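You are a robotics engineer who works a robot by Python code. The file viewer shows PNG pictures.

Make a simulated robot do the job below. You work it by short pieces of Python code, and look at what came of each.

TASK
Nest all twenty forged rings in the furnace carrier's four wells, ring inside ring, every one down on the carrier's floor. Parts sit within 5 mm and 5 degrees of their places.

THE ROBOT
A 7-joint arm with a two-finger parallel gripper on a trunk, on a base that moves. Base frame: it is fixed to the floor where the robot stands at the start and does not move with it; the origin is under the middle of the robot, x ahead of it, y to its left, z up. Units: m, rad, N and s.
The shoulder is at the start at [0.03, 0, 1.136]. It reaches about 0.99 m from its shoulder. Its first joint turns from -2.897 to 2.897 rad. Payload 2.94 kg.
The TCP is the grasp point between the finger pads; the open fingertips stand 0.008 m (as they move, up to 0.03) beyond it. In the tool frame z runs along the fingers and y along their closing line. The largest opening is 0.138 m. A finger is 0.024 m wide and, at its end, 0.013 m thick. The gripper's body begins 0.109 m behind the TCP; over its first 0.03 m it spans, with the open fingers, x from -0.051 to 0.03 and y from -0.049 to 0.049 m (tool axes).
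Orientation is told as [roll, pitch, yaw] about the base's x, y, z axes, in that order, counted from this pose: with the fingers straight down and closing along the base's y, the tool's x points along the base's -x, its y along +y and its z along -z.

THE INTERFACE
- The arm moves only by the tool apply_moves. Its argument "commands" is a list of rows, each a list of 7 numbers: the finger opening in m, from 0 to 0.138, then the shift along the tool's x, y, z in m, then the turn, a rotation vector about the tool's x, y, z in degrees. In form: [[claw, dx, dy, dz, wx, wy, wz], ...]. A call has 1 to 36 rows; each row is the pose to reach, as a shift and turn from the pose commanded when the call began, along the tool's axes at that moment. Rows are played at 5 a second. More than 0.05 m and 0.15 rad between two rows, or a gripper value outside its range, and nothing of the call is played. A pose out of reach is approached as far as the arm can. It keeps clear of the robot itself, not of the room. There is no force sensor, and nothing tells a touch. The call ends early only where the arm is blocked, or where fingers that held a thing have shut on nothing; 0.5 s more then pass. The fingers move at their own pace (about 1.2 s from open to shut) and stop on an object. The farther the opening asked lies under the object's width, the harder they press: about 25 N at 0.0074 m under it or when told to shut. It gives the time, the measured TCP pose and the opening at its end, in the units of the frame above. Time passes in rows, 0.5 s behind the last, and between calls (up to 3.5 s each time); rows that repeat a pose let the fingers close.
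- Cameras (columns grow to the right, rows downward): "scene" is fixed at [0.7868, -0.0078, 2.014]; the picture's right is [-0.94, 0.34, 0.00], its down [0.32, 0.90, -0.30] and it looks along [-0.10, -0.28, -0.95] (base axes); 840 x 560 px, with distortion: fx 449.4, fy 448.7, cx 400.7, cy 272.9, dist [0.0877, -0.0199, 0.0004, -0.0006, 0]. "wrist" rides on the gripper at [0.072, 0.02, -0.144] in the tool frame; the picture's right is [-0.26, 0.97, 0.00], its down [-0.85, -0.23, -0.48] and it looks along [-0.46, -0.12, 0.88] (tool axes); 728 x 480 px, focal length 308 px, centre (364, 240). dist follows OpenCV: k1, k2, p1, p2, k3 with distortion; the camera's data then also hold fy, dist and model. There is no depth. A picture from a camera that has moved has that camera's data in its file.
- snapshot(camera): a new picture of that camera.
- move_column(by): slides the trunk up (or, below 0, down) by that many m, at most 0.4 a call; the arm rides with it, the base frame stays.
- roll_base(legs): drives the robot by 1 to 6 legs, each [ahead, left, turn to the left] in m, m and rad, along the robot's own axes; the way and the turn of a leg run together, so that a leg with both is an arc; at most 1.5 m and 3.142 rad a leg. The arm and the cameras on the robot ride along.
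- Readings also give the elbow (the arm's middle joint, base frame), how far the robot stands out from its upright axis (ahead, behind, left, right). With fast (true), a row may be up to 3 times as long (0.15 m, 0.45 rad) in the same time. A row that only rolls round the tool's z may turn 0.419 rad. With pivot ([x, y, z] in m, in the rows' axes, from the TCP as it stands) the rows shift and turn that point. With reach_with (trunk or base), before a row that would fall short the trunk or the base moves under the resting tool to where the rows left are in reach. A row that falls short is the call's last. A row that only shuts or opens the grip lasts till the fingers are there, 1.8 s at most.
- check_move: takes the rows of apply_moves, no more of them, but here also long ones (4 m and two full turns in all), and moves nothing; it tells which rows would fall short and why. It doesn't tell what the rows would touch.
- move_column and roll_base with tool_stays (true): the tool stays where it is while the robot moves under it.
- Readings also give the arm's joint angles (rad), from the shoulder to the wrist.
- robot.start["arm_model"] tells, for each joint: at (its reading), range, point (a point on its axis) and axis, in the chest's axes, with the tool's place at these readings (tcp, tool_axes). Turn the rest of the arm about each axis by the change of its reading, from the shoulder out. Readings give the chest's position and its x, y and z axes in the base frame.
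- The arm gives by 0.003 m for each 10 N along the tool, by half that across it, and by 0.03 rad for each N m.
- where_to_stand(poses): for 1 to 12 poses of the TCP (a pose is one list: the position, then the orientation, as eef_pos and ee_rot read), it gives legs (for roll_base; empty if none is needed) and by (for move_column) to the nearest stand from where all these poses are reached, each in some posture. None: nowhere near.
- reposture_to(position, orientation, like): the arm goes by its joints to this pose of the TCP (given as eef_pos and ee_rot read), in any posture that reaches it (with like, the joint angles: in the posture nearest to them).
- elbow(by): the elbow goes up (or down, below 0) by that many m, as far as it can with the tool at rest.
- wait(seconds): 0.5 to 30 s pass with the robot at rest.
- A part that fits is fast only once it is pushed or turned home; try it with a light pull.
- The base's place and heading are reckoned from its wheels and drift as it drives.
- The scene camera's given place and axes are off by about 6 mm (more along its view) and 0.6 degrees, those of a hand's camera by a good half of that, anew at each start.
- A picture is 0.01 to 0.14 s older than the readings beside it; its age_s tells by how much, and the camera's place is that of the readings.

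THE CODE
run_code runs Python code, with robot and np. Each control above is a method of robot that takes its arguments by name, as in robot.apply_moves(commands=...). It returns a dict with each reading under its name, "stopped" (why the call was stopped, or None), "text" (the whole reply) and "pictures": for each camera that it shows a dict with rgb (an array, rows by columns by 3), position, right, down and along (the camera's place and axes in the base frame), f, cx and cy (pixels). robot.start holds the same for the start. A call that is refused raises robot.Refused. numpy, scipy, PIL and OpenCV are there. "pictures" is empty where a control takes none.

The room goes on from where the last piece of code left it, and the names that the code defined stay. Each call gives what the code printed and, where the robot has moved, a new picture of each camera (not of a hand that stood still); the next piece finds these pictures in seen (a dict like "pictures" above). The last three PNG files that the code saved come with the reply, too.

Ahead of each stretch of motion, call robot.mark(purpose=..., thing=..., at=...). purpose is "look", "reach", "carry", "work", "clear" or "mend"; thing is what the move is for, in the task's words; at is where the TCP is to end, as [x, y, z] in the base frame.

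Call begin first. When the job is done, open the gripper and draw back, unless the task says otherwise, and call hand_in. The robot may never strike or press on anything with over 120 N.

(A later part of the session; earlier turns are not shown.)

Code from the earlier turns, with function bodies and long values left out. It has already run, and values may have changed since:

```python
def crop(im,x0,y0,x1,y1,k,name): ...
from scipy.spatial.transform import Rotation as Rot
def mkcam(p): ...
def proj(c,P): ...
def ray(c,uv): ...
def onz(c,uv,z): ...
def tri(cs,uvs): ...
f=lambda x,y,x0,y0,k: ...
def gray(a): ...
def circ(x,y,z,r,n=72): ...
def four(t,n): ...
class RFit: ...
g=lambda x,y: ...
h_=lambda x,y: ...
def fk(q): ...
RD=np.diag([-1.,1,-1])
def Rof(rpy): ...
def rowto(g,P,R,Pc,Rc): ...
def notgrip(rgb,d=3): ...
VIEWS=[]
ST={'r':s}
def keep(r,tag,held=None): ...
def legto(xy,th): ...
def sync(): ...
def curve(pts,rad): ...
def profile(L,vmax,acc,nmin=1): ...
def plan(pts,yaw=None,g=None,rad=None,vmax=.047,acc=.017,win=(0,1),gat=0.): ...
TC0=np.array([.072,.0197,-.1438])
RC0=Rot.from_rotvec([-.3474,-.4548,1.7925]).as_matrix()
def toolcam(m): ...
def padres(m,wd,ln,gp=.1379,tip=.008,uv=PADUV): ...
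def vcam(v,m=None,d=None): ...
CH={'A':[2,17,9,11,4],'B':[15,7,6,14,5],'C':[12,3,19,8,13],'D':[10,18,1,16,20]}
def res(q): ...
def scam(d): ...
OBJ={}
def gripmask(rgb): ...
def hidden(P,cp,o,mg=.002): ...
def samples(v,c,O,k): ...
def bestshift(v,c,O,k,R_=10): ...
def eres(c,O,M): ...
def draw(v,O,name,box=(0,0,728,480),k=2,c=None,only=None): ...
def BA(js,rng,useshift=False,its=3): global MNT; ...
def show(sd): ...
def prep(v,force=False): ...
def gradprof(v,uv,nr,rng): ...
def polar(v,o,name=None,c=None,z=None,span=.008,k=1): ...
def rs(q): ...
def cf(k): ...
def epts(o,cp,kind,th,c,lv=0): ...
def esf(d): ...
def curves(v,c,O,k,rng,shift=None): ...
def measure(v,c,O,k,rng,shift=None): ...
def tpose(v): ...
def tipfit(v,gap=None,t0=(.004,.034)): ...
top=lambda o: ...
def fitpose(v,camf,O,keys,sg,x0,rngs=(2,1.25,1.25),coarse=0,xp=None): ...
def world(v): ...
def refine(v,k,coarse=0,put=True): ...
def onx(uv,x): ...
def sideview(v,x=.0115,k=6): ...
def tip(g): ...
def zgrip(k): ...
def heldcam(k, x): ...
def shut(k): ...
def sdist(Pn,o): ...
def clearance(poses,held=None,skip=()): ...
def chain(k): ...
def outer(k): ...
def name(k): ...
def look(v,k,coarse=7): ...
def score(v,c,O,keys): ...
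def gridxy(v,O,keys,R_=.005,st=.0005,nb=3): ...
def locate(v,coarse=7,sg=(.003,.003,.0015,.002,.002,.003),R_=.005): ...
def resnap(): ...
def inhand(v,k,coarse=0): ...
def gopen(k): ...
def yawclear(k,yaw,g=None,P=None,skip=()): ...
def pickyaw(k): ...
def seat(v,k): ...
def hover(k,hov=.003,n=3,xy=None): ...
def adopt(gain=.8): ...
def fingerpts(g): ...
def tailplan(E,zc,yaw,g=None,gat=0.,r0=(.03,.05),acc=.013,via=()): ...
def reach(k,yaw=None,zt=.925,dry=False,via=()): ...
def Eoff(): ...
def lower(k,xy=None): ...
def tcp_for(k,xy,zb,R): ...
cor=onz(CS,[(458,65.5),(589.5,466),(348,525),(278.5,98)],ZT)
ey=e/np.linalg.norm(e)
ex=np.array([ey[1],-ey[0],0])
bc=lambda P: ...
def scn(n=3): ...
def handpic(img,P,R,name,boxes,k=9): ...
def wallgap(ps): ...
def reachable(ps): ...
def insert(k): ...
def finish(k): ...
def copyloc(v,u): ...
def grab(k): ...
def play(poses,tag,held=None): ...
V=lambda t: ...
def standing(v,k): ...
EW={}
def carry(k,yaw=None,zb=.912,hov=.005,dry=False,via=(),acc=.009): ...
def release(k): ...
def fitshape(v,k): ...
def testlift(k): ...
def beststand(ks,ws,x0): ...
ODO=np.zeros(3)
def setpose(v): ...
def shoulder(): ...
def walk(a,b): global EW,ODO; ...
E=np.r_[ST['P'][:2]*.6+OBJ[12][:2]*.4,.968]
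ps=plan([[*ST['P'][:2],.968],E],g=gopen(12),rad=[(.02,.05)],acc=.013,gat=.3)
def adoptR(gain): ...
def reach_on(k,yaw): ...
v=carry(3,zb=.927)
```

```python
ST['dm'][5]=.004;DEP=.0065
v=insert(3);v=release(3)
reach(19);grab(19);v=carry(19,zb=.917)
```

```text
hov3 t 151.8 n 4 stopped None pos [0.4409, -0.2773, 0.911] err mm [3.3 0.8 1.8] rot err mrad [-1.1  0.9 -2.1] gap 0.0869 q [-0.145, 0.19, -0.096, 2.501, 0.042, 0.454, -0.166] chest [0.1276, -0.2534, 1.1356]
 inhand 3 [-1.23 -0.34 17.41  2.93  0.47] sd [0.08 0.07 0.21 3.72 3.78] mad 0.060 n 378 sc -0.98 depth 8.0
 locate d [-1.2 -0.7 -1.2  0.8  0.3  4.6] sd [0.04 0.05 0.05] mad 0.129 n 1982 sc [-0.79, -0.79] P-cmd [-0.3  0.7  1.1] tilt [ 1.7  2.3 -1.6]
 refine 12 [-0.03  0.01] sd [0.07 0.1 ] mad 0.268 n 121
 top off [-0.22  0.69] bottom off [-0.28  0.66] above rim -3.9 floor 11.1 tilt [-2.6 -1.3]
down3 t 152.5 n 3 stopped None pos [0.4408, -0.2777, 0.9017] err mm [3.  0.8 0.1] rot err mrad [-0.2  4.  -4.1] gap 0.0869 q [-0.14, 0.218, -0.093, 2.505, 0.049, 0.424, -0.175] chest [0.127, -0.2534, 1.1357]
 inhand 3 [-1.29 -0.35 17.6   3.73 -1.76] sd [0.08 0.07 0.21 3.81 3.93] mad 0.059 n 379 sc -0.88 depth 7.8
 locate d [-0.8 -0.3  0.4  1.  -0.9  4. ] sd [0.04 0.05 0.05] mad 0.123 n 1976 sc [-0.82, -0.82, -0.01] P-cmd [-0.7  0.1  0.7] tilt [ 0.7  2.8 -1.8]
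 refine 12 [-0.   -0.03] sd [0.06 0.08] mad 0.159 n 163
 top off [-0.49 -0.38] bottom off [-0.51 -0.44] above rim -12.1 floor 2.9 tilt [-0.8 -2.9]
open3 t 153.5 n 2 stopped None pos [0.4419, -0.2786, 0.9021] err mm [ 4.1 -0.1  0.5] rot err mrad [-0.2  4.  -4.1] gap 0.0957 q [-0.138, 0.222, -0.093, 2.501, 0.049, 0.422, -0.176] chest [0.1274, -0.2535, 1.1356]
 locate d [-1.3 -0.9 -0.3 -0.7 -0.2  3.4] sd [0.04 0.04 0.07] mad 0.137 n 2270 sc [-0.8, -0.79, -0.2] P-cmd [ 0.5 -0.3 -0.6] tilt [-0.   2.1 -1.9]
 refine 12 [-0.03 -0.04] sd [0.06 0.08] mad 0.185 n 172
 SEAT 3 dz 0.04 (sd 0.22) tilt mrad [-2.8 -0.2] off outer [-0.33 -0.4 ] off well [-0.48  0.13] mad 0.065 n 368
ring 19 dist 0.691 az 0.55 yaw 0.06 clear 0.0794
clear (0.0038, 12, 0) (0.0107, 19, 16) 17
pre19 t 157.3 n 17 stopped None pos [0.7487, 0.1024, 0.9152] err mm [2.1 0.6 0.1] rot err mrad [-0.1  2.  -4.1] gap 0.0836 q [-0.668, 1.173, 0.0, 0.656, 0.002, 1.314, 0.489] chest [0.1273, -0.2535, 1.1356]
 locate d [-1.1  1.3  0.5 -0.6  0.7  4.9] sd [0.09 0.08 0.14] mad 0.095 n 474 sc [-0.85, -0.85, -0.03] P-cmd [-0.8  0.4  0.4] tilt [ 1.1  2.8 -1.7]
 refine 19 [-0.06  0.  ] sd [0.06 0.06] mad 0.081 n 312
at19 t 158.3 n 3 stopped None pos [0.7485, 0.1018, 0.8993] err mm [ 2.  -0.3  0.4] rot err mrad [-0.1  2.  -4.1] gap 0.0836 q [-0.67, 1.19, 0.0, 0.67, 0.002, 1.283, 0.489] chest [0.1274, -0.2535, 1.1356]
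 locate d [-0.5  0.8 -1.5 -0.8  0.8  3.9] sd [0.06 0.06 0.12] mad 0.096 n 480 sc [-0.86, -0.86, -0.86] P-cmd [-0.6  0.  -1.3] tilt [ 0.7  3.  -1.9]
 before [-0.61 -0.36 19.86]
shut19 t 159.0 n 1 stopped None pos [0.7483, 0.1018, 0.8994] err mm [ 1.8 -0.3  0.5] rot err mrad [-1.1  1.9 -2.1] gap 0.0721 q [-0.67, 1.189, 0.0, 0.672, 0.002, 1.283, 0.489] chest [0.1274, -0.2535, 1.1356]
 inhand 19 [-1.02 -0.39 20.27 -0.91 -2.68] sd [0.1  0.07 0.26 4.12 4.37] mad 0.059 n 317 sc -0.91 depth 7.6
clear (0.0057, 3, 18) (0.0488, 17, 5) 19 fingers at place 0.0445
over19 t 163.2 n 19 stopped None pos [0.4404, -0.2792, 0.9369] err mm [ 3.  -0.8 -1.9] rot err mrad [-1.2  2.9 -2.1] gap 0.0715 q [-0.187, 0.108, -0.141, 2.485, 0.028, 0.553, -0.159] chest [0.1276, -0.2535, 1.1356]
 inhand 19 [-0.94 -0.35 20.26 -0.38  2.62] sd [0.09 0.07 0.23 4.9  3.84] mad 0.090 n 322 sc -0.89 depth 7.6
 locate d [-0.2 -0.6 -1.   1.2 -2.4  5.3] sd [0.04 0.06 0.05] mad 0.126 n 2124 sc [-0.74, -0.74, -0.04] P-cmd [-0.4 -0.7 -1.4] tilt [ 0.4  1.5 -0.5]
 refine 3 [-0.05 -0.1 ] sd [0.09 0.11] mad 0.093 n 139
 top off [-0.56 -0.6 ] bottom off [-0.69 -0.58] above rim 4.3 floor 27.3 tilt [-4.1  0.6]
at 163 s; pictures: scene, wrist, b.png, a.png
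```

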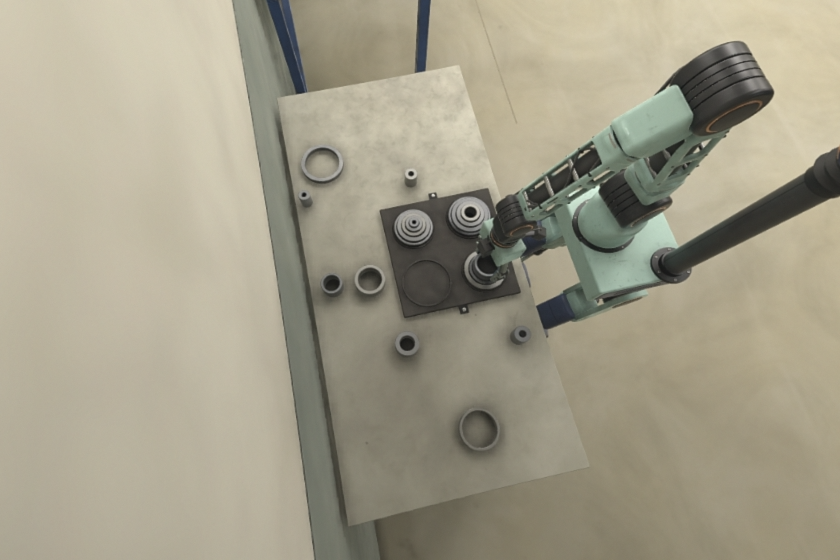

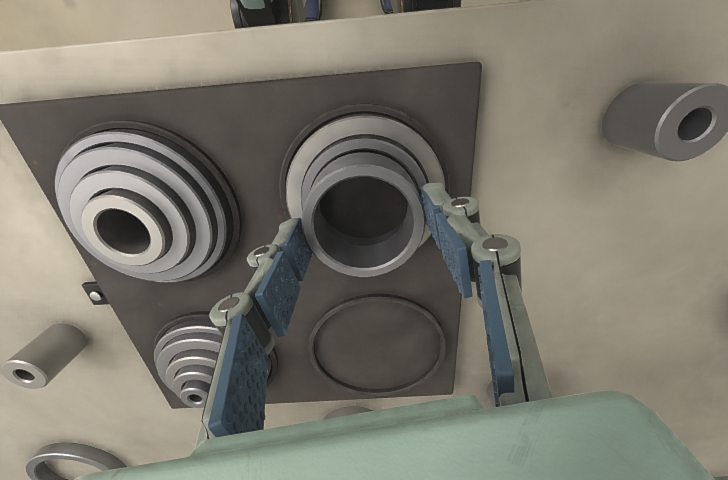

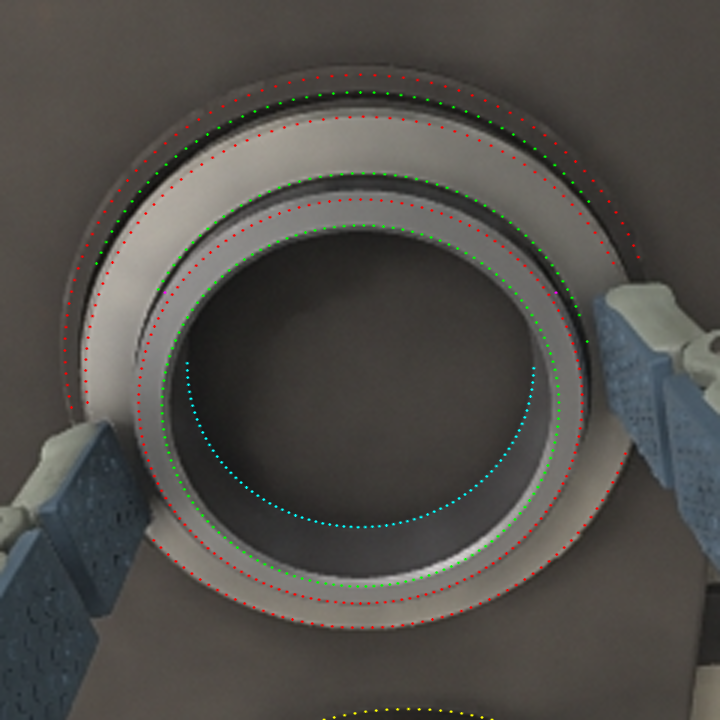

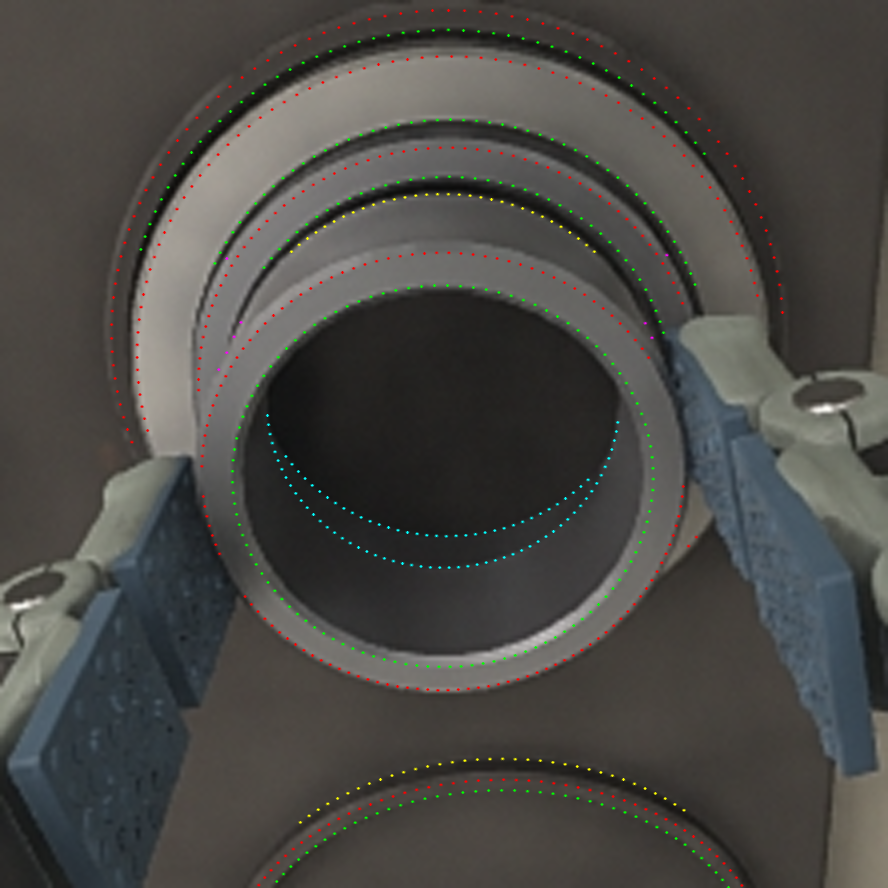

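```python
fitshape(v,13);refine(v,13)
v=insert(19);v=release(19)
adoptR(.5);reach(8,yaw=.04);grab(8);v=carry(8,zb=.912)
```

```text
shape 13 [ 0.1521 -0.0235] [41.8077 17.3887]
 refine 13 [0.14 0.  ] sd [0.07 0.08] mad 0.105 n 158
hov19 t 164.3 n 4 stopped None pos [0.4396, -0.2775, 0.9295] err mm [2.  1.  1.4] rot err mrad [ 0.8  4.1 -3.1] gap 0.0715 q [-0.185, 0.134, -0.138, 2.491, 0.037, 0.522, -0.162] chest [0.1276, -0.2535, 1.1356]
 inhand 19 [-1.07 -0.37 20.38  1.33  8.49] sd [0.1  0.07 0.24 4.16 3.97] mad 0.063 n 321 sc -0.96 depth 7.4
 locate d [-1.2 -0.3 -0.6 -0.1 -2.   4.9] sd [0.04 0.05 0.04] mad 0.123 n 2135 sc [-0.81, -0.81, -0.01] P-cmd [-0.3  0.3  0.8] tilt [ 0.7  1.5 -1. ]
 refine 3 [ 0.03 -0.04] sd [0.07 0.1 ] mad 0.205 n 129
 top off [-0.15  0.27] bottom off [-0.45  0.24] above rim -4.3 floor 18.7 tilt [-9.9 -1.1]
down19 t 165.4 n 4 stopped None pos [0.4406, -0.279, 0.913] err mm [ 2.5 -0.5  1. ] rot err mrad [ 0.9  2.1 -3.1] gap 0.072 q [-0.176, 0.185, -0.133, 2.499, 0.056, 0.461, -0.183] chest [0.1272, -0.2534, 1.1357]
 inhand 19 [-1.1  -0.39 20.56  2.53  5.17] sd [0.11 0.08 0.28 4.38 4.36] mad 0.087 n 323 sc -0.76 depth 7.3
 locate d [-0.2 -0.6 -0.2 -0.1 -1.6  5.3] sd [0.03 0.05 0.04] mad 0.125 n 2046 sc [-0.83, -0.83, -0.01] P-cmd [-0.7 -0.2  0.5] tilt [ 1.1  1.2 -1.4]
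 refine 3 [ 0.04 -0.01] sd [0.06 0.09] mad 0.188 n 117
 top off [ 0.04 -0.32] bottom off [-0.15 -0.37] above rim -20.8 floor 2.2 tilt [-6.2 -1.7]
open19 t 166.4 n 2 stopped None pos [0.4408, -0.2787, 0.9116] err mm [ 2.7 -0.2 -0.4] rot err mrad [ 0.   0.  -5.1] gap 0.0809 q [-0.175, 0.187, -0.133, 2.503, 0.056, 0.456, -0.185] chest [0.1274, -0.2535, 1.1356]
 locate d [ 0.6 -1.2 -1.4  0.4 -1.6  5.4] sd [0.03 0.04 0.05] mad 0.144 n 2451 sc [-0.78, -0.78, -0.07] P-cmd [-0.7 -0.2 -0.6] tilt [ 1.5 -0.1 -1.9]
 refine 3 [0.13 0.05] sd [0.06 0.08] mad 0.192 n 159
 SEAT 19 dz -0.26 (sd 0.28) tilt mrad [-1.6  0.3] off outer [-0.2  -0.41] off well [-0.55 -0.23] mad 0.106 n 300
clear (0.0031, 3, 0) (0.01, 8, 14) 15
wall gap 0.0286
pre8 t 169.9 n 15 stopped None pos [0.8414, -0.3757, 0.9251] err mm [3.8 2.1 0.5] rot err mrad [-0.  1.  6.] gap 0.0689 q [0.009, 1.187, -0.138, 0.604, 0.131, 1.354, -0.258] chest [0.1275, -0.2535, 1.1351]
 locate d [ 0.6  0.9 -0.5 -1.6 -1.2  4.3] sd [0.09 0.07 0.18] mad 0.076 n 451 sc [-1.0, -1.0, -0.04] P-cmd [ 2.2  0.8 -0.1] tilt [ 0.2 -1.   6.8]
 refine 8 [-0.06 -0.01] sd [0.06 0.06] mad 0.046 n 242
at8 t 170.8 n 3 stopped None pos [0.8406, -0.3758, 0.908] err mm [ 3.1  1.7 -0.4] rot err mrad [-0.  1.  6.] gap 0.0689 q [0.007, 1.194, -0.136, 0.639, 0.131, 1.314, -0.26] chest [0.1274, -0.2535, 1.1351]
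 locate d [ 1.   0.1 -0.4 -1.6 -1.7  4.2] sd [0.07 0.06 0.15] mad 0.060 n 474 sc [-1.06, -1.06, 0.0] P-cmd [1.  0.4 0.2] tilt [-0.  -0.6  6.8]
 before [ 1.06 -0.62 22.86]
shut8 t 171.6 n 1 stopped None pos [0.8406, -0.3759, 0.9081] err mm [ 3.1  1.6 -0.3] rot err mrad [-0.  1.  6.] gap 0.0567 q [0.007, 1.194, -0.136, 0.639, 0.131, 1.314, -0.26] chest [0.1274, -0.2535, 1.1351]
 inhand 8 [ 1.1  -0.31 22.61 -0.87  2.39] sd [0.12 0.08 0.3  4.7  4.02] mad 0.038 n 238 sc -0.99 depth 6.7
clear (0.0057, 19, 16) (0.0282, 9, 3) 17 fingers at place 0.0546
wall gap 0.0300
over8 t 175.3 n 17 stopped None pos [0.4413, -0.2779, 0.9566] err mm [ 1.7  0.9 -0.5] rot err mrad [-0.  1.  6.] gap 0.0567 q [-0.18, 0.054, -0.131, 2.466, 0.012, 0.621, -0.133] chest [0.1275, -0.2535, 1.1351]
 inhand 8 [ 1.17 -0.31 22.67 -0.38  6.17] sd [0.12 0.08 0.29 5.45 3.83] mad 0.094 n 242 sc -0.94 depth 6.7
 locate d [ 0.5 -1.5  0.6  0.5 -2.   4.9] sd [0.05 0.07 0.05] mad 0.122 n 2199 sc [-0.72, -0.72, 0.0] P-cmd [-0.4 -0.  -0.8] tilt [ 1.6 -1.1  8.1]
 refine 19 [-0.14 -0.03] sd [0.1  0.12] mad 0.080 n 120
 top off [-0.22  0.03] bottom off [-0.42  0.09] above rim 4.9 floor 35.9 tilt [-5.1  1.6]
at 175 s; pictures: scene, wrist, b.png, a.png
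```

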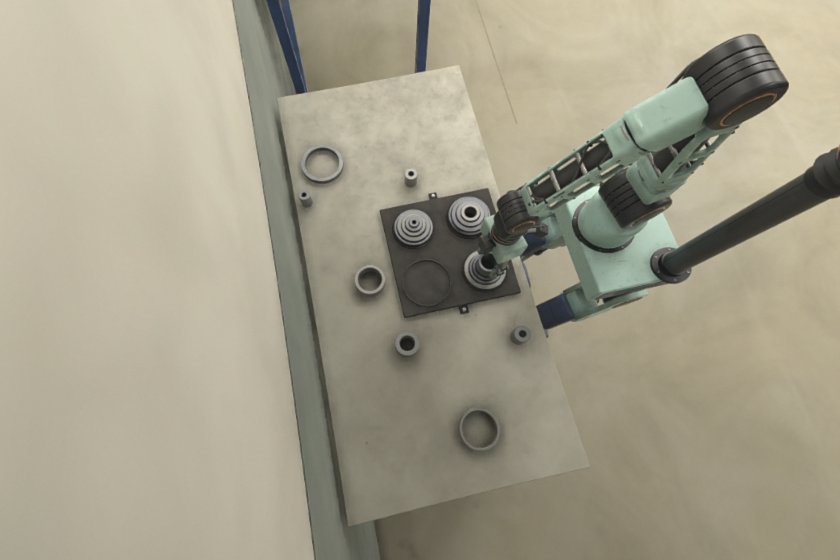

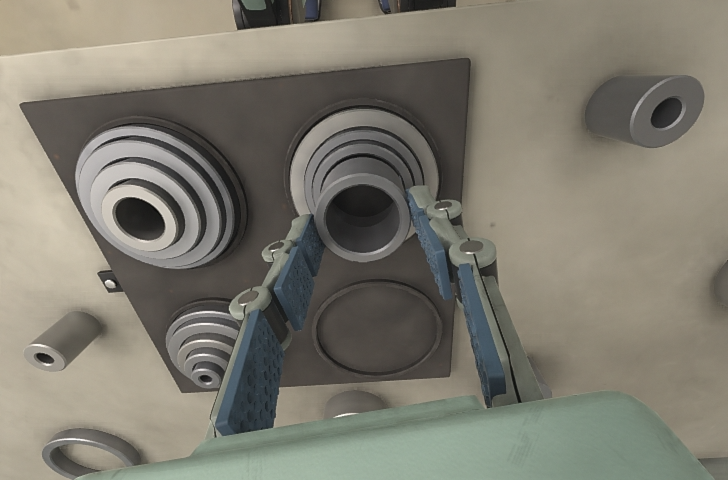

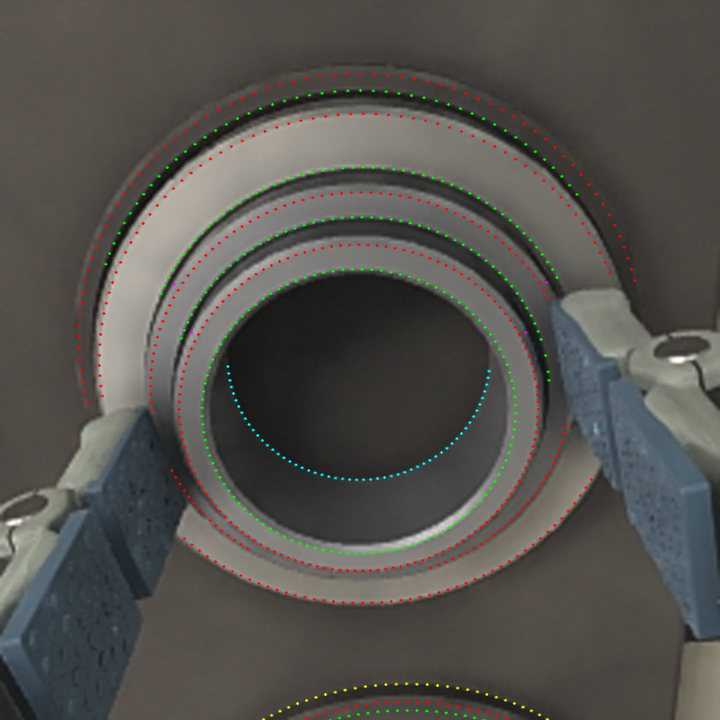

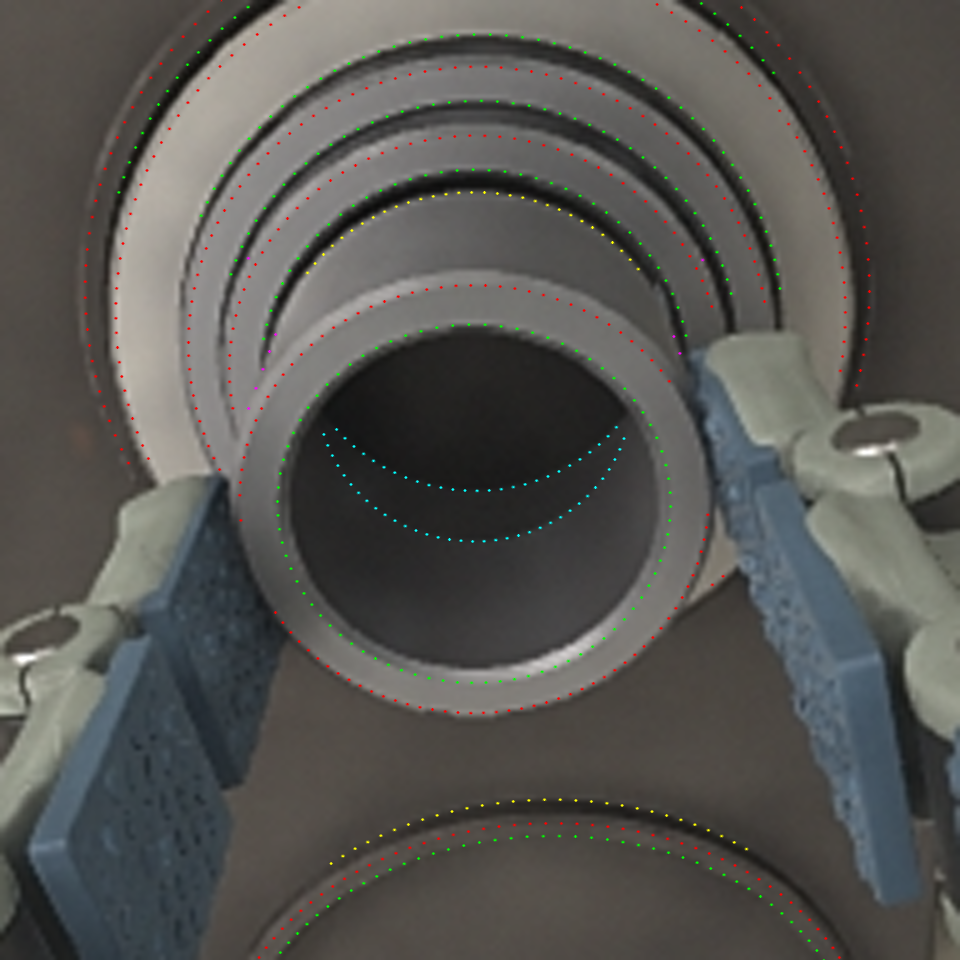

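```python
v=insert(8);v=release(8)
DEP=.007;reach(13);grab(13);v=carry(13,zb=.912)
```

```text
hov8 t 176.4 n 4 stopped None pos [0.4415, -0.2784, 0.9465] err mm [1.9 0.4 0. ] rot err mrad [-0.  1.  6.] gap 0.0567 q [-0.178, 0.08, -0.131, 2.473, 0.019, 0.588, -0.138] chest [0.1276, -0.2535, 1.1351]
 inhand 8 [ 1.11 -0.32 22.79  0.23  3.77] sd [0.13 0.08 0.32 5.54 4.09] mad 0.059 n 240 sc -0.88 depth 6.5
 locate d [ 0.8 -1.6 -1.7  2.   0.   5.7] sd [0.04 0.06 0.04] mad 0.131 n 2248 sc [-0.76, -0.76] P-cmd [-0.2  0.2  0.4] tilt [ 0.9 -1.   7.8]
 refine 19 [-0.08 -0.02] sd [0.09 0.12] mad 0.223 n 115
 top off [-0.01  0.07] bottom off [-0.12  0.09] above rim -4.7 floor 26.3 tilt [-2.7  0.5]
down8 t 177.6 n 5 stopped None pos [0.4438, -0.2779, 0.9216] err mm [3.8 0.7 0.1] rot err mrad [-0.  1.  6.] gap 0.0567 q [-0.171, 0.157, -0.124, 2.489, 0.04, 0.497, -0.157] chest [0.1276, -0.2533, 1.1352]
 inhand 8 [ 1.17 -0.34 22.73 -0.54  3.88] sd [0.14 0.09 0.36 5.16 4.43] mad 0.091 n 242 sc -0.8 depth 6.6
 locate d [-0.5 -1.1  0.1 -0.1 -2.7  5. ] sd [0.03 0.05 0.04] mad 0.132 n 2317 sc [-0.78, -0.78, -0.03] P-cmd [-0.1  0.6  1.4] tilt [ 0.8 -2.   7.6]
 refine 19 [0.25 0.25] sd [0.07 0.1 ] mad 0.135 n 103
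 top off [0.1  0.54] bottom off [0.03 0.58] above rim -28.6 floor 2.4 tilt [-1.9  1.2]
open8 t 178.4 n 2 stopped None pos [0.4438, -0.2779, 0.9214] err mm [ 3.8  0.7 -0.1] rot err mrad [ 1. -1. -2.] gap 0.0655 q [-0.169, 0.159, -0.126, 2.489, 0.044, 0.494, -0.155] chest [0.1273, -0.2535, 1.1351]
 locate d [-0.  -0.7 -1.1 -0.5 -0.6  5.6] sd [0.03 0.04 0.04] mad 0.156 n 2574 sc [-0.68, -0.68, -0.01] P-cmd [ 0.2 -0.2 -0.4] tilt [ 1.8 -1.2  0.1]
 refine 19 [0.25 0.12] sd [0.07 0.09] mad 0.107 n 138
 SEAT 8 dz -0.22 (sd 0.38) tilt mrad [-0.8 -0.1] off outer [ 0.17 -0.13] off well [-0.12 -0.24] mad 0.086 n 225
ring 13 dist 0.320 az 0.57 yaw 0.04 clear 0.0955
clear (0.0023, 19, 0) (0.0091, 13, 10) 11
pre13 t 180.8 n 11 stopped None pos [0.4281, -0.0835, 0.9331] err mm [3.  0.4 0.4] rot err mrad [ 0.1 -3.   5. ] gap 0.0533 q [-0.564, 0.195, 0.141, 2.379, -0.052, 0.567, 0.578] chest [0.1274, -0.2535, 1.1351]
 locate d [-0.9 -0.9 -0.2 -1.1  0.4  6.3] sd [0.06 0.07 0.08] mad 0.165 n 1475 sc [-0.79, -0.79, 0.0] P-cmd [-1.5 -0.   0.8] tilt [ 0.7 -2.4  7.7]
 refine 13 [ 0.18 -0.07] sd [0.08 0.08] mad 0.053 n 136
at13 t 181.7 n 3 stopped None pos [0.4279, -0.0817, 0.9169] err mm [2.6 2.  0.4] rot err mrad [ 0. -1.  5.] gap 0.0533 q [-0.571, 0.246, 0.136, 2.382, -0.068, 0.515, 0.59] chest [0.1275, -0.2534, 1.1351]
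 locate d [-1.2 -0.8  0.2  0.3 -1.6  3.6] sd [0.05 0.06 0.06] mad 0.153 n 1496 sc [-0.82, -0.82, -0.07] P-cmd [-0.1  0.8  0.3] tilt [ 1.4 -1.9  7.5]
 before [-0.04 -1.18 23.06]
shut13 t 182.5 n 1 stopped None pos [0.4278, -0.082, 0.9169] err mm [2.5 1.7 0.4] rot err mrad [ 0. -1.  5.] gap 0.0417 q [-0.569, 0.246, 0.136, 2.382, -0.068, 0.515, 0.59] chest [0.1274, -0.2535, 1.1351]
 inhand 13 [ 0.07 -0.34 22.35 -2.3   2.68] sd [0.23 0.11 0.54 9.   5.5 ] mad 0.058 n 122 sc -0.94 depth 7.7
clear (0.0057, 8, 12) (0.082, 'wA', 12) 13 fingers at place 0.0641
over13 t 185.4 n 13 stopped None pos [0.4421, -0.2778, 0.9741] err mm [3.1 1.  1.3] rot err mrad [ 0. -1.  5.] gap 0.0417 q [-0.213, 0.007, -0.166, 2.447, 0.003, 0.684, -0.126] chest [0.1276, -0.2535, 1.1351]
 inhand 13 [ 0.03 -0.35 22.54  2.22  7.79] sd [0.23 0.11 0.57 6.35 4.7 ] mad 0.059 n 122 sc -1.09 depth 7.5
 locate d [-0.2  0.1  0.   0.2  0.4  2.8] sd [0.07 0.08 0.13] mad 0.104 n 2098 sc [-0.68, -0.68, -0.02] P-cmd [ 0.5 -0.   1.4] tilt [ 0.8 -2.6  7.8]
 refine 8 [ 0.02 -0.08] sd [0.12 0.14] mad 0.062 n 75
 top off [ 0.68 -0.02] bottom off [ 0.44 -0.11] above rim 6.9 floor 45.9 tilt [-5.1 -1.8]
at 185 s; pictures: scene, wrist, b.png, a.png
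```

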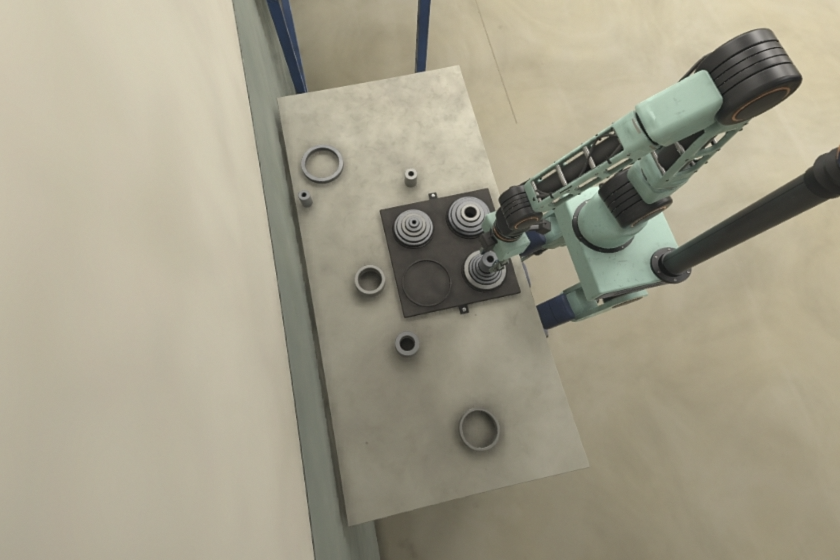

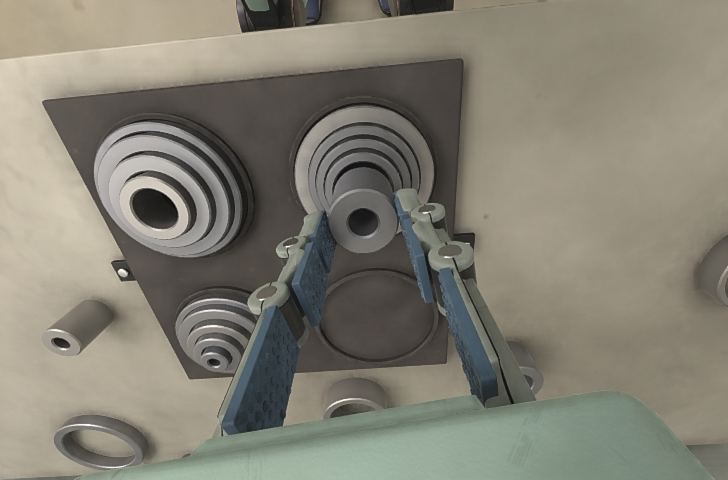

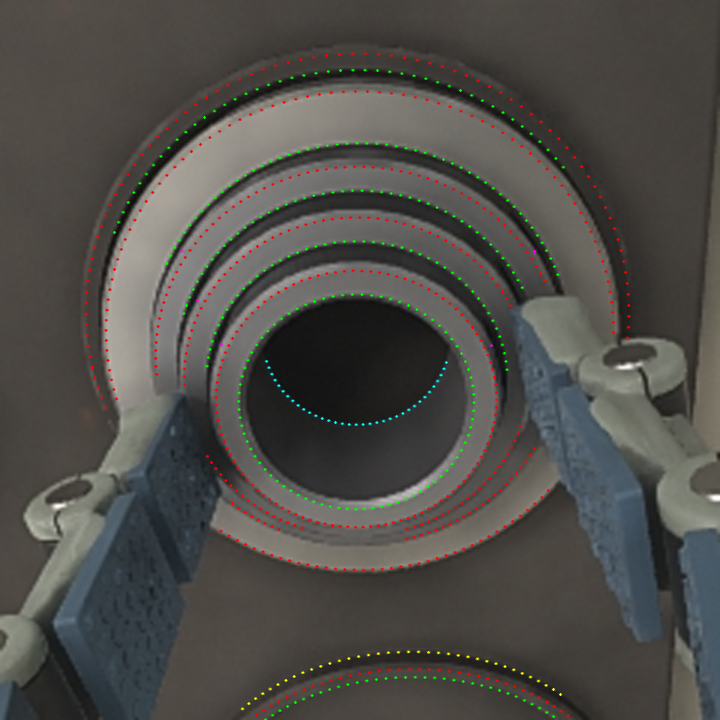

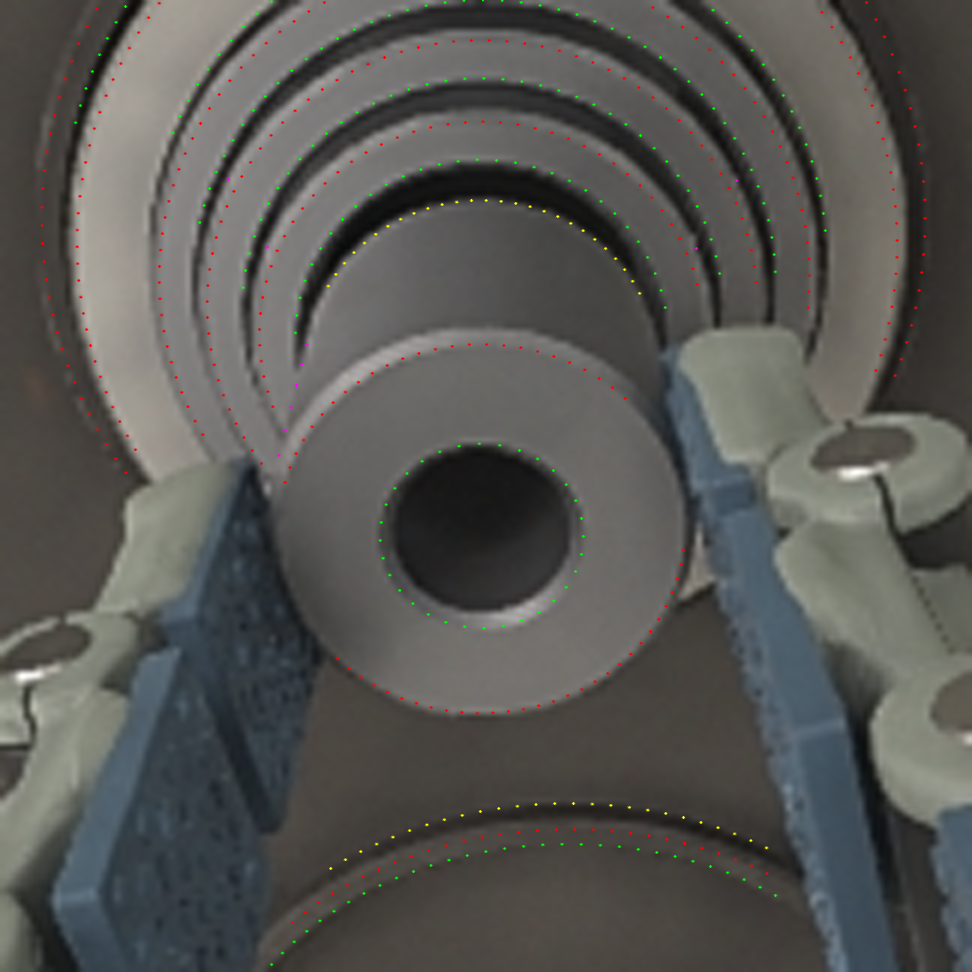

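```python
v=insert(13);v=release(13)
robot.mark(purpose='reach',thing=name(2),at=[float(OBJ[2][0]),float(OBJ[2][1]),float(zgrip(2))])
E=np.r_[ST['P'][:2]*.7+OBJ[2][:2]*.3,.972]
ps=plan([[*ST['P'][:2],.972],E],g=gopen(2),rad=[(.02,.05)],acc=.013,gat=.3);print(clearance(ps),clearance(ps,skip=CH['C']));reachable(ps)
v=play(ps,'via');locate(v)
v=walk(-.145,.51);ST['dm'][5]=.001
pickyaw(2);print([(y,round(yawclear(2,y),3)) for y in(-.2,-.12,0,.04,.1)])
```

```text
hov13 t 186.5 n 4 stopped None pos [0.4426, -0.2783, 0.9605] err mm [ 3.7  0.5 -1.8] rot err mrad [ 0. -1.  5.] gap 0.0417 q [-0.211, 0.042, -0.166, 2.459, 0.012, 0.639, -0.134] chest [0.1277, -0.2535, 1.1351]
 inhand 13 [ 0.01 -0.34 22.56  3.24  5.05] sd [0.23 0.11 0.56 7.34 6.09] mad 0.043 n 124 sc -0.92 depth 7.4
 locate d [-0.5 -0.5 -0.6  0.1 -1.6  4.5] sd [0.07 0.07 0.12] mad 0.112 n 2119 sc [-0.69, -0.69, 0.01] P-cmd [ 0.9 -0.3 -1. ] tilt [ 1.7 -2.   7.2]
 refine 8 [ 0.19 -0.11] sd [0.12 0.14] mad 0.090 n 77
 top off [ 0.85 -0.19] bottom off [ 0.71 -0.28] above rim -6.1 floor 32.9 tilt [-2.9 -1.8]
down13 t 187.7 n 5 stopped None pos [0.4435, -0.2778, 0.9302] err mm [ 4.5  0.7 -0. ] rot err mrad [-2.  -1.1  5. ] gap 0.0417 q [-0.206, 0.129, -0.159, 2.485, 0.04, 0.525, -0.155] chest [0.1274, -0.2534, 1.1352]
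 inhand 13 [-0.2  -0.45 23.16 19.27 -8.39] sd [0.27 0.14 0.68 8.78 6.96] mad 0.108 n 123 sc -0.66 depth 6.8
 locate d [ 0.4 -0.8  0.8 -0.2 -1.1  5.8] sd [0.04 0.05 0.09] mad 0.133 n 2327 sc [-0.76, -0.76, -0.02] P-cmd [0.6 0.3 0.5] tilt [ 0.9 -2.2  7.4]
 refine 8 [ 0.25 -0.09] sd [0.09 0.13] mad 0.085 n 68
 top off [0.73 0.55] bottom off [ 1.27 -0.29] above rim -37.3 floor 1.7 tilt [ 11.5 -17.9]
open13 t 188.3 n 1 stopped None pos [0.4438, -0.2781, 0.9299] err mm [ 4.8  0.4 -0.3] rot err mrad [-2.  -1.1  5. ] gap 0.0513 q [-0.206, 0.131, -0.159, 2.485, 0.038, 0.525, -0.155] chest [0.1273, -0.2536, 1.1351]
 locate d [ 0.5 -0.9  0.6 -1.1 -1.   5.6] sd [0.04 0.04 0.09] mad 0.135 n 2450 sc [-0.76, -0.76, -0.01] P-cmd [ 1.   0.1 -0. ] tilt [-0.3 -2.3  7.8]
 refine 8 [0.3  0.21] sd [0.09 0.1 ] mad 0.111 n 104
 SEAT 13 dz 0.55 (sd 0.86) tilt mrad [-0.8  7. ] off outer [ 0.58 -0.15] off well [ 0.75 -0.19] mad 0.055 n 113
(0.0018, 8, 0) (0.0386, 'wC', 0)
via t 190.4 n 8 stopped None pos [0.5352, -0.4191, 0.9704] err mm [ 1.9 -0.6 -1.6] rot err mrad [ 0.1 -2.   4. ] gap 0.134 q [-0.002, 0.321, -0.325, 2.058, 0.145, 0.782, -0.579] chest [0.1274, -0.2534, 1.1351]
 locate d [-0.1 -0.8 -1.6  1.1 -1.   3.5] sd [0.06 0.06 0.06] mad 0.171 n 2449 sc [-0.59, -0.59, -0.59] P-cmd [-0.4 -1.3 -1.2] tilt [ 0.7 -2.5  4.9]
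time_s: 194.0
eef_pos: [0.5352, -0.4169, 0.9714]
ee_rot: [-0.001, -0.005, 0.041]
finger_gap: 0.134
joint angles: [-0.307, 0.211, -0.222, 2.204, 0.068, 0.73, -0.127]
elbow: [0.2777, -0.3952, 1.4797]
trunk travel left (down, up): [-0.355, 0.098]
robot x, y, heading: [0.1369, -0.4061, -0.128]
stands out: [0.448, 0.283, 0.283, 0.283]
chest position: [0.1384, -0.4026, 1.1353]
chest axes: [[0.9918, -0.1276, 0.0], [0.1276, 0.9918, -0.0002], [0.0, 0.0002, 1.0]]
 locate d [ 1.2 -1.6 -1.1 -0.8 -2.   6. ] sd [0.06 0.06 0.06] mad 0.160 n 2447 sc [-0.61, -0.6, -0.03] P-cmd [-0.4 -0.4 -1.3] tilt [-1.7 -4.6  3.2]
odo [-0.0017 -0.0038  0.0029] shoulder [-0.144  0.512]
ring 2 dist 0.675 az -0.52 yaw 0.04 clear 0.0547
[(-0.2, np.float64(0.036)), (-0.12, np.float64(0.041)), (0, np.float64(0.051)), (0.04, np.float64(0.055)), (0.1, np.float64(0.06))]
at 194 s; pictures: scene, wrist, b.png, a.png
```

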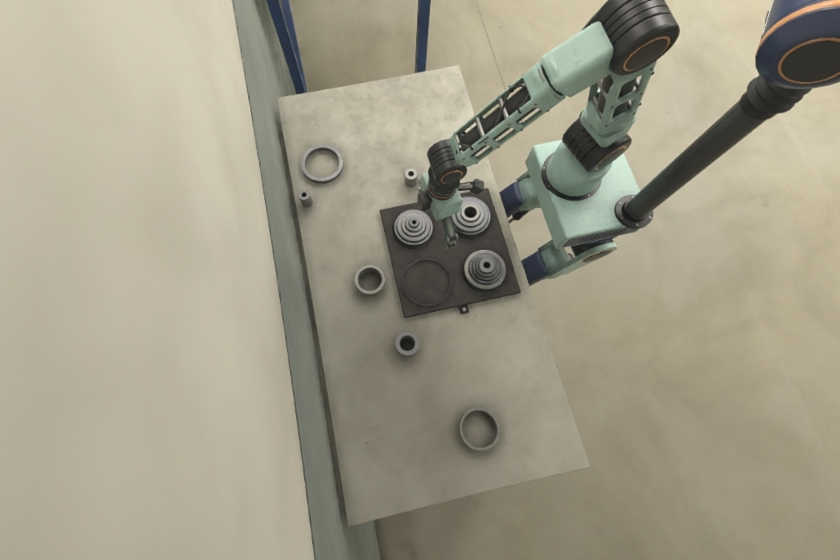

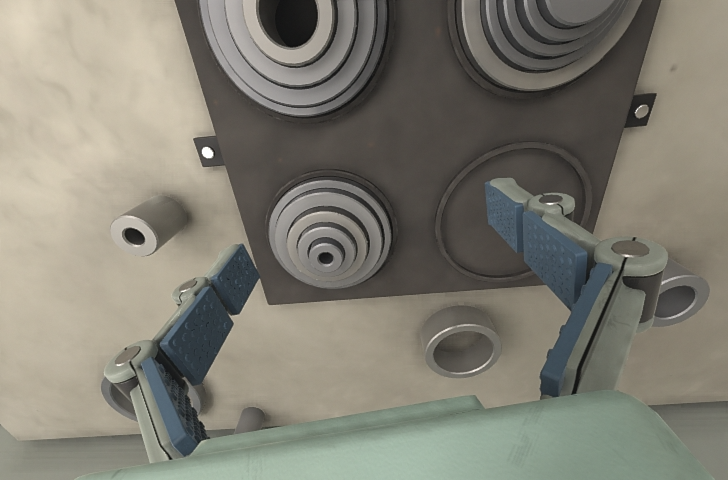

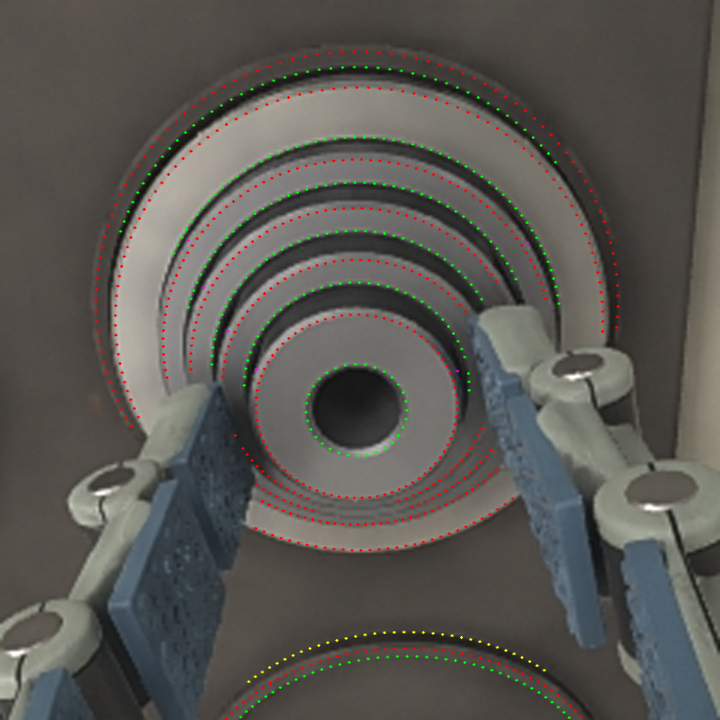

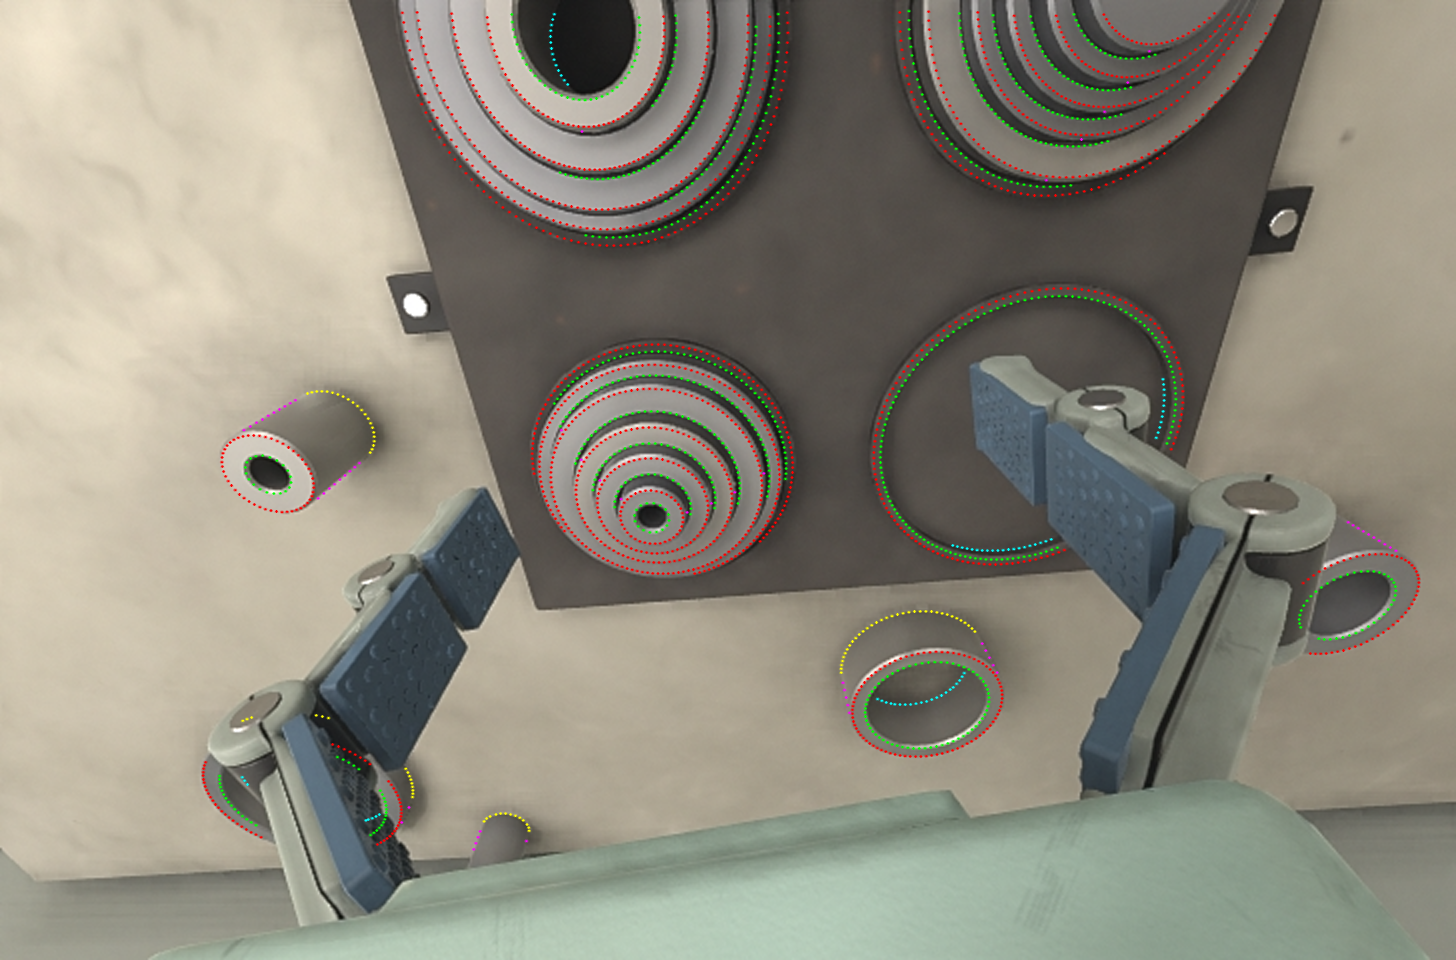

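```python
adopt(.8);adoptR(np.array([.4,.6,.4]))
DEP=.0062;v=reach_on(2,.04);fitshape(v,5);refine(v,5);grab(2);DEP=.0065;v=carry(2,zb=.924)
```

```text
(0.0141, 2, 14) 0.0546665749147827
pre2 t 197.3 n 15 stopped None pos [0.7538, -0.7434, 0.8856] err mm [ 0.5  1.5 -1.6] rot err mrad [ 0.2 -5.   1. ] gap 0.134 q [0.307, 1.127, -0.209, 0.848, 0.206, 1.18, -0.646] chest [0.1383, -0.4029, 1.1353]
 locate d [-0.5 -0.8 -0.9 -0.5  0.2 -2. ] sd [0.06 0.08 0.12] mad 0.076 n 425 sc [-0.75, -0.75, -0.03] P-cmd [-0.4 -1.  -2.2] tilt [-0.6 -2.6  2.1]
 refine 2 [-0.   -0.01] sd [0.05 0.05] mad 0.068 n 379
 shape 5 [-0.2537  0.4416] [31.7622 12.8856]
 refine 5 [-0.19  0.46] sd [0.2  0.16] mad 0.047 n 46
at2 t 198.3 n 3 stopped None pos [0.7546, -0.7429, 0.8716] err mm [1.3 1.8 1.2] rot err mrad [-0.8 -5.   1. ] gap 0.134 q [0.309, 1.148, -0.206, 0.848, 0.206, 1.157, -0.646] chest [0.1383, -0.403, 1.1353]
 locate d [ 0.1 -1.1 -1.   0.  -0.2  1.1] sd [0.05 0.06 0.11] mad 0.070 n 407 sc [-0.82, -0.82, -0.04] P-cmd [-0.1 -1.3  0.7] tilt [-0.4 -3.4  3.6]
 before [-0.1   0.96  9.34]
shut2 t 199.1 n 1 stopped None pos [0.7539, -0.7411, 0.8719] err mm [0.6 3.6 1.5] rot err mrad [ 1.1 -3.  -1. ] gap 0.1218 q [0.309, 1.148, -0.206, 0.848, 0.208, 1.159, -0.646] chest [0.1383, -0.4028, 1.1353]
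 inhand 2 [ 0.26 -0.28  9.39  2.95  4.89] sd [0.05 0.07 0.16 3.32 3.35] mad 0.065 n 363 sc -0.82 depth 6.3
clear (0.0058, 'wA', 19) (0.0182, 20, 11) 20 fingers at place 0.0223
over2 t 203.5 n 20 stopped None pos [0.6009, -0.2972, 0.8964] err mm [2.8 2.2 1.7] rot err mrad [ 2.9  3.1 -1. ] gap 0.1218 q [-0.536, 0.538, -0.19, 1.972, 0.164, 0.646, 0.073] chest [0.1387, -0.4028, 1.1354]
 inhand 2 [ 0.31 -0.28  9.38  2.76  6.92] sd [0.05 0.07 0.15 2.99 3.16] mad 0.086 n 363 sc -1.04 depth 6.3
 locate d [ 0.2 -0.2  0.6 -0.2 -1.7  1.3] sd [0.05 0.06 0.05] mad 0.134 n 1352 sc [-0.81, -0.81, -0.81] P-cmd [0.8 0.7 1. ] tilt [2.6 1.7 1.5]
 refine wA [-0.02 -0.08] sd [0.06 0.1 ] mad 0.122 n 96
 top off [0.78 0.86] bottom off [0.65 0.86] above rim 6.7 floor 12.5 tilt [-8.5 -0.5]
at 203 s; pictures: scene, wrist, a.png
```

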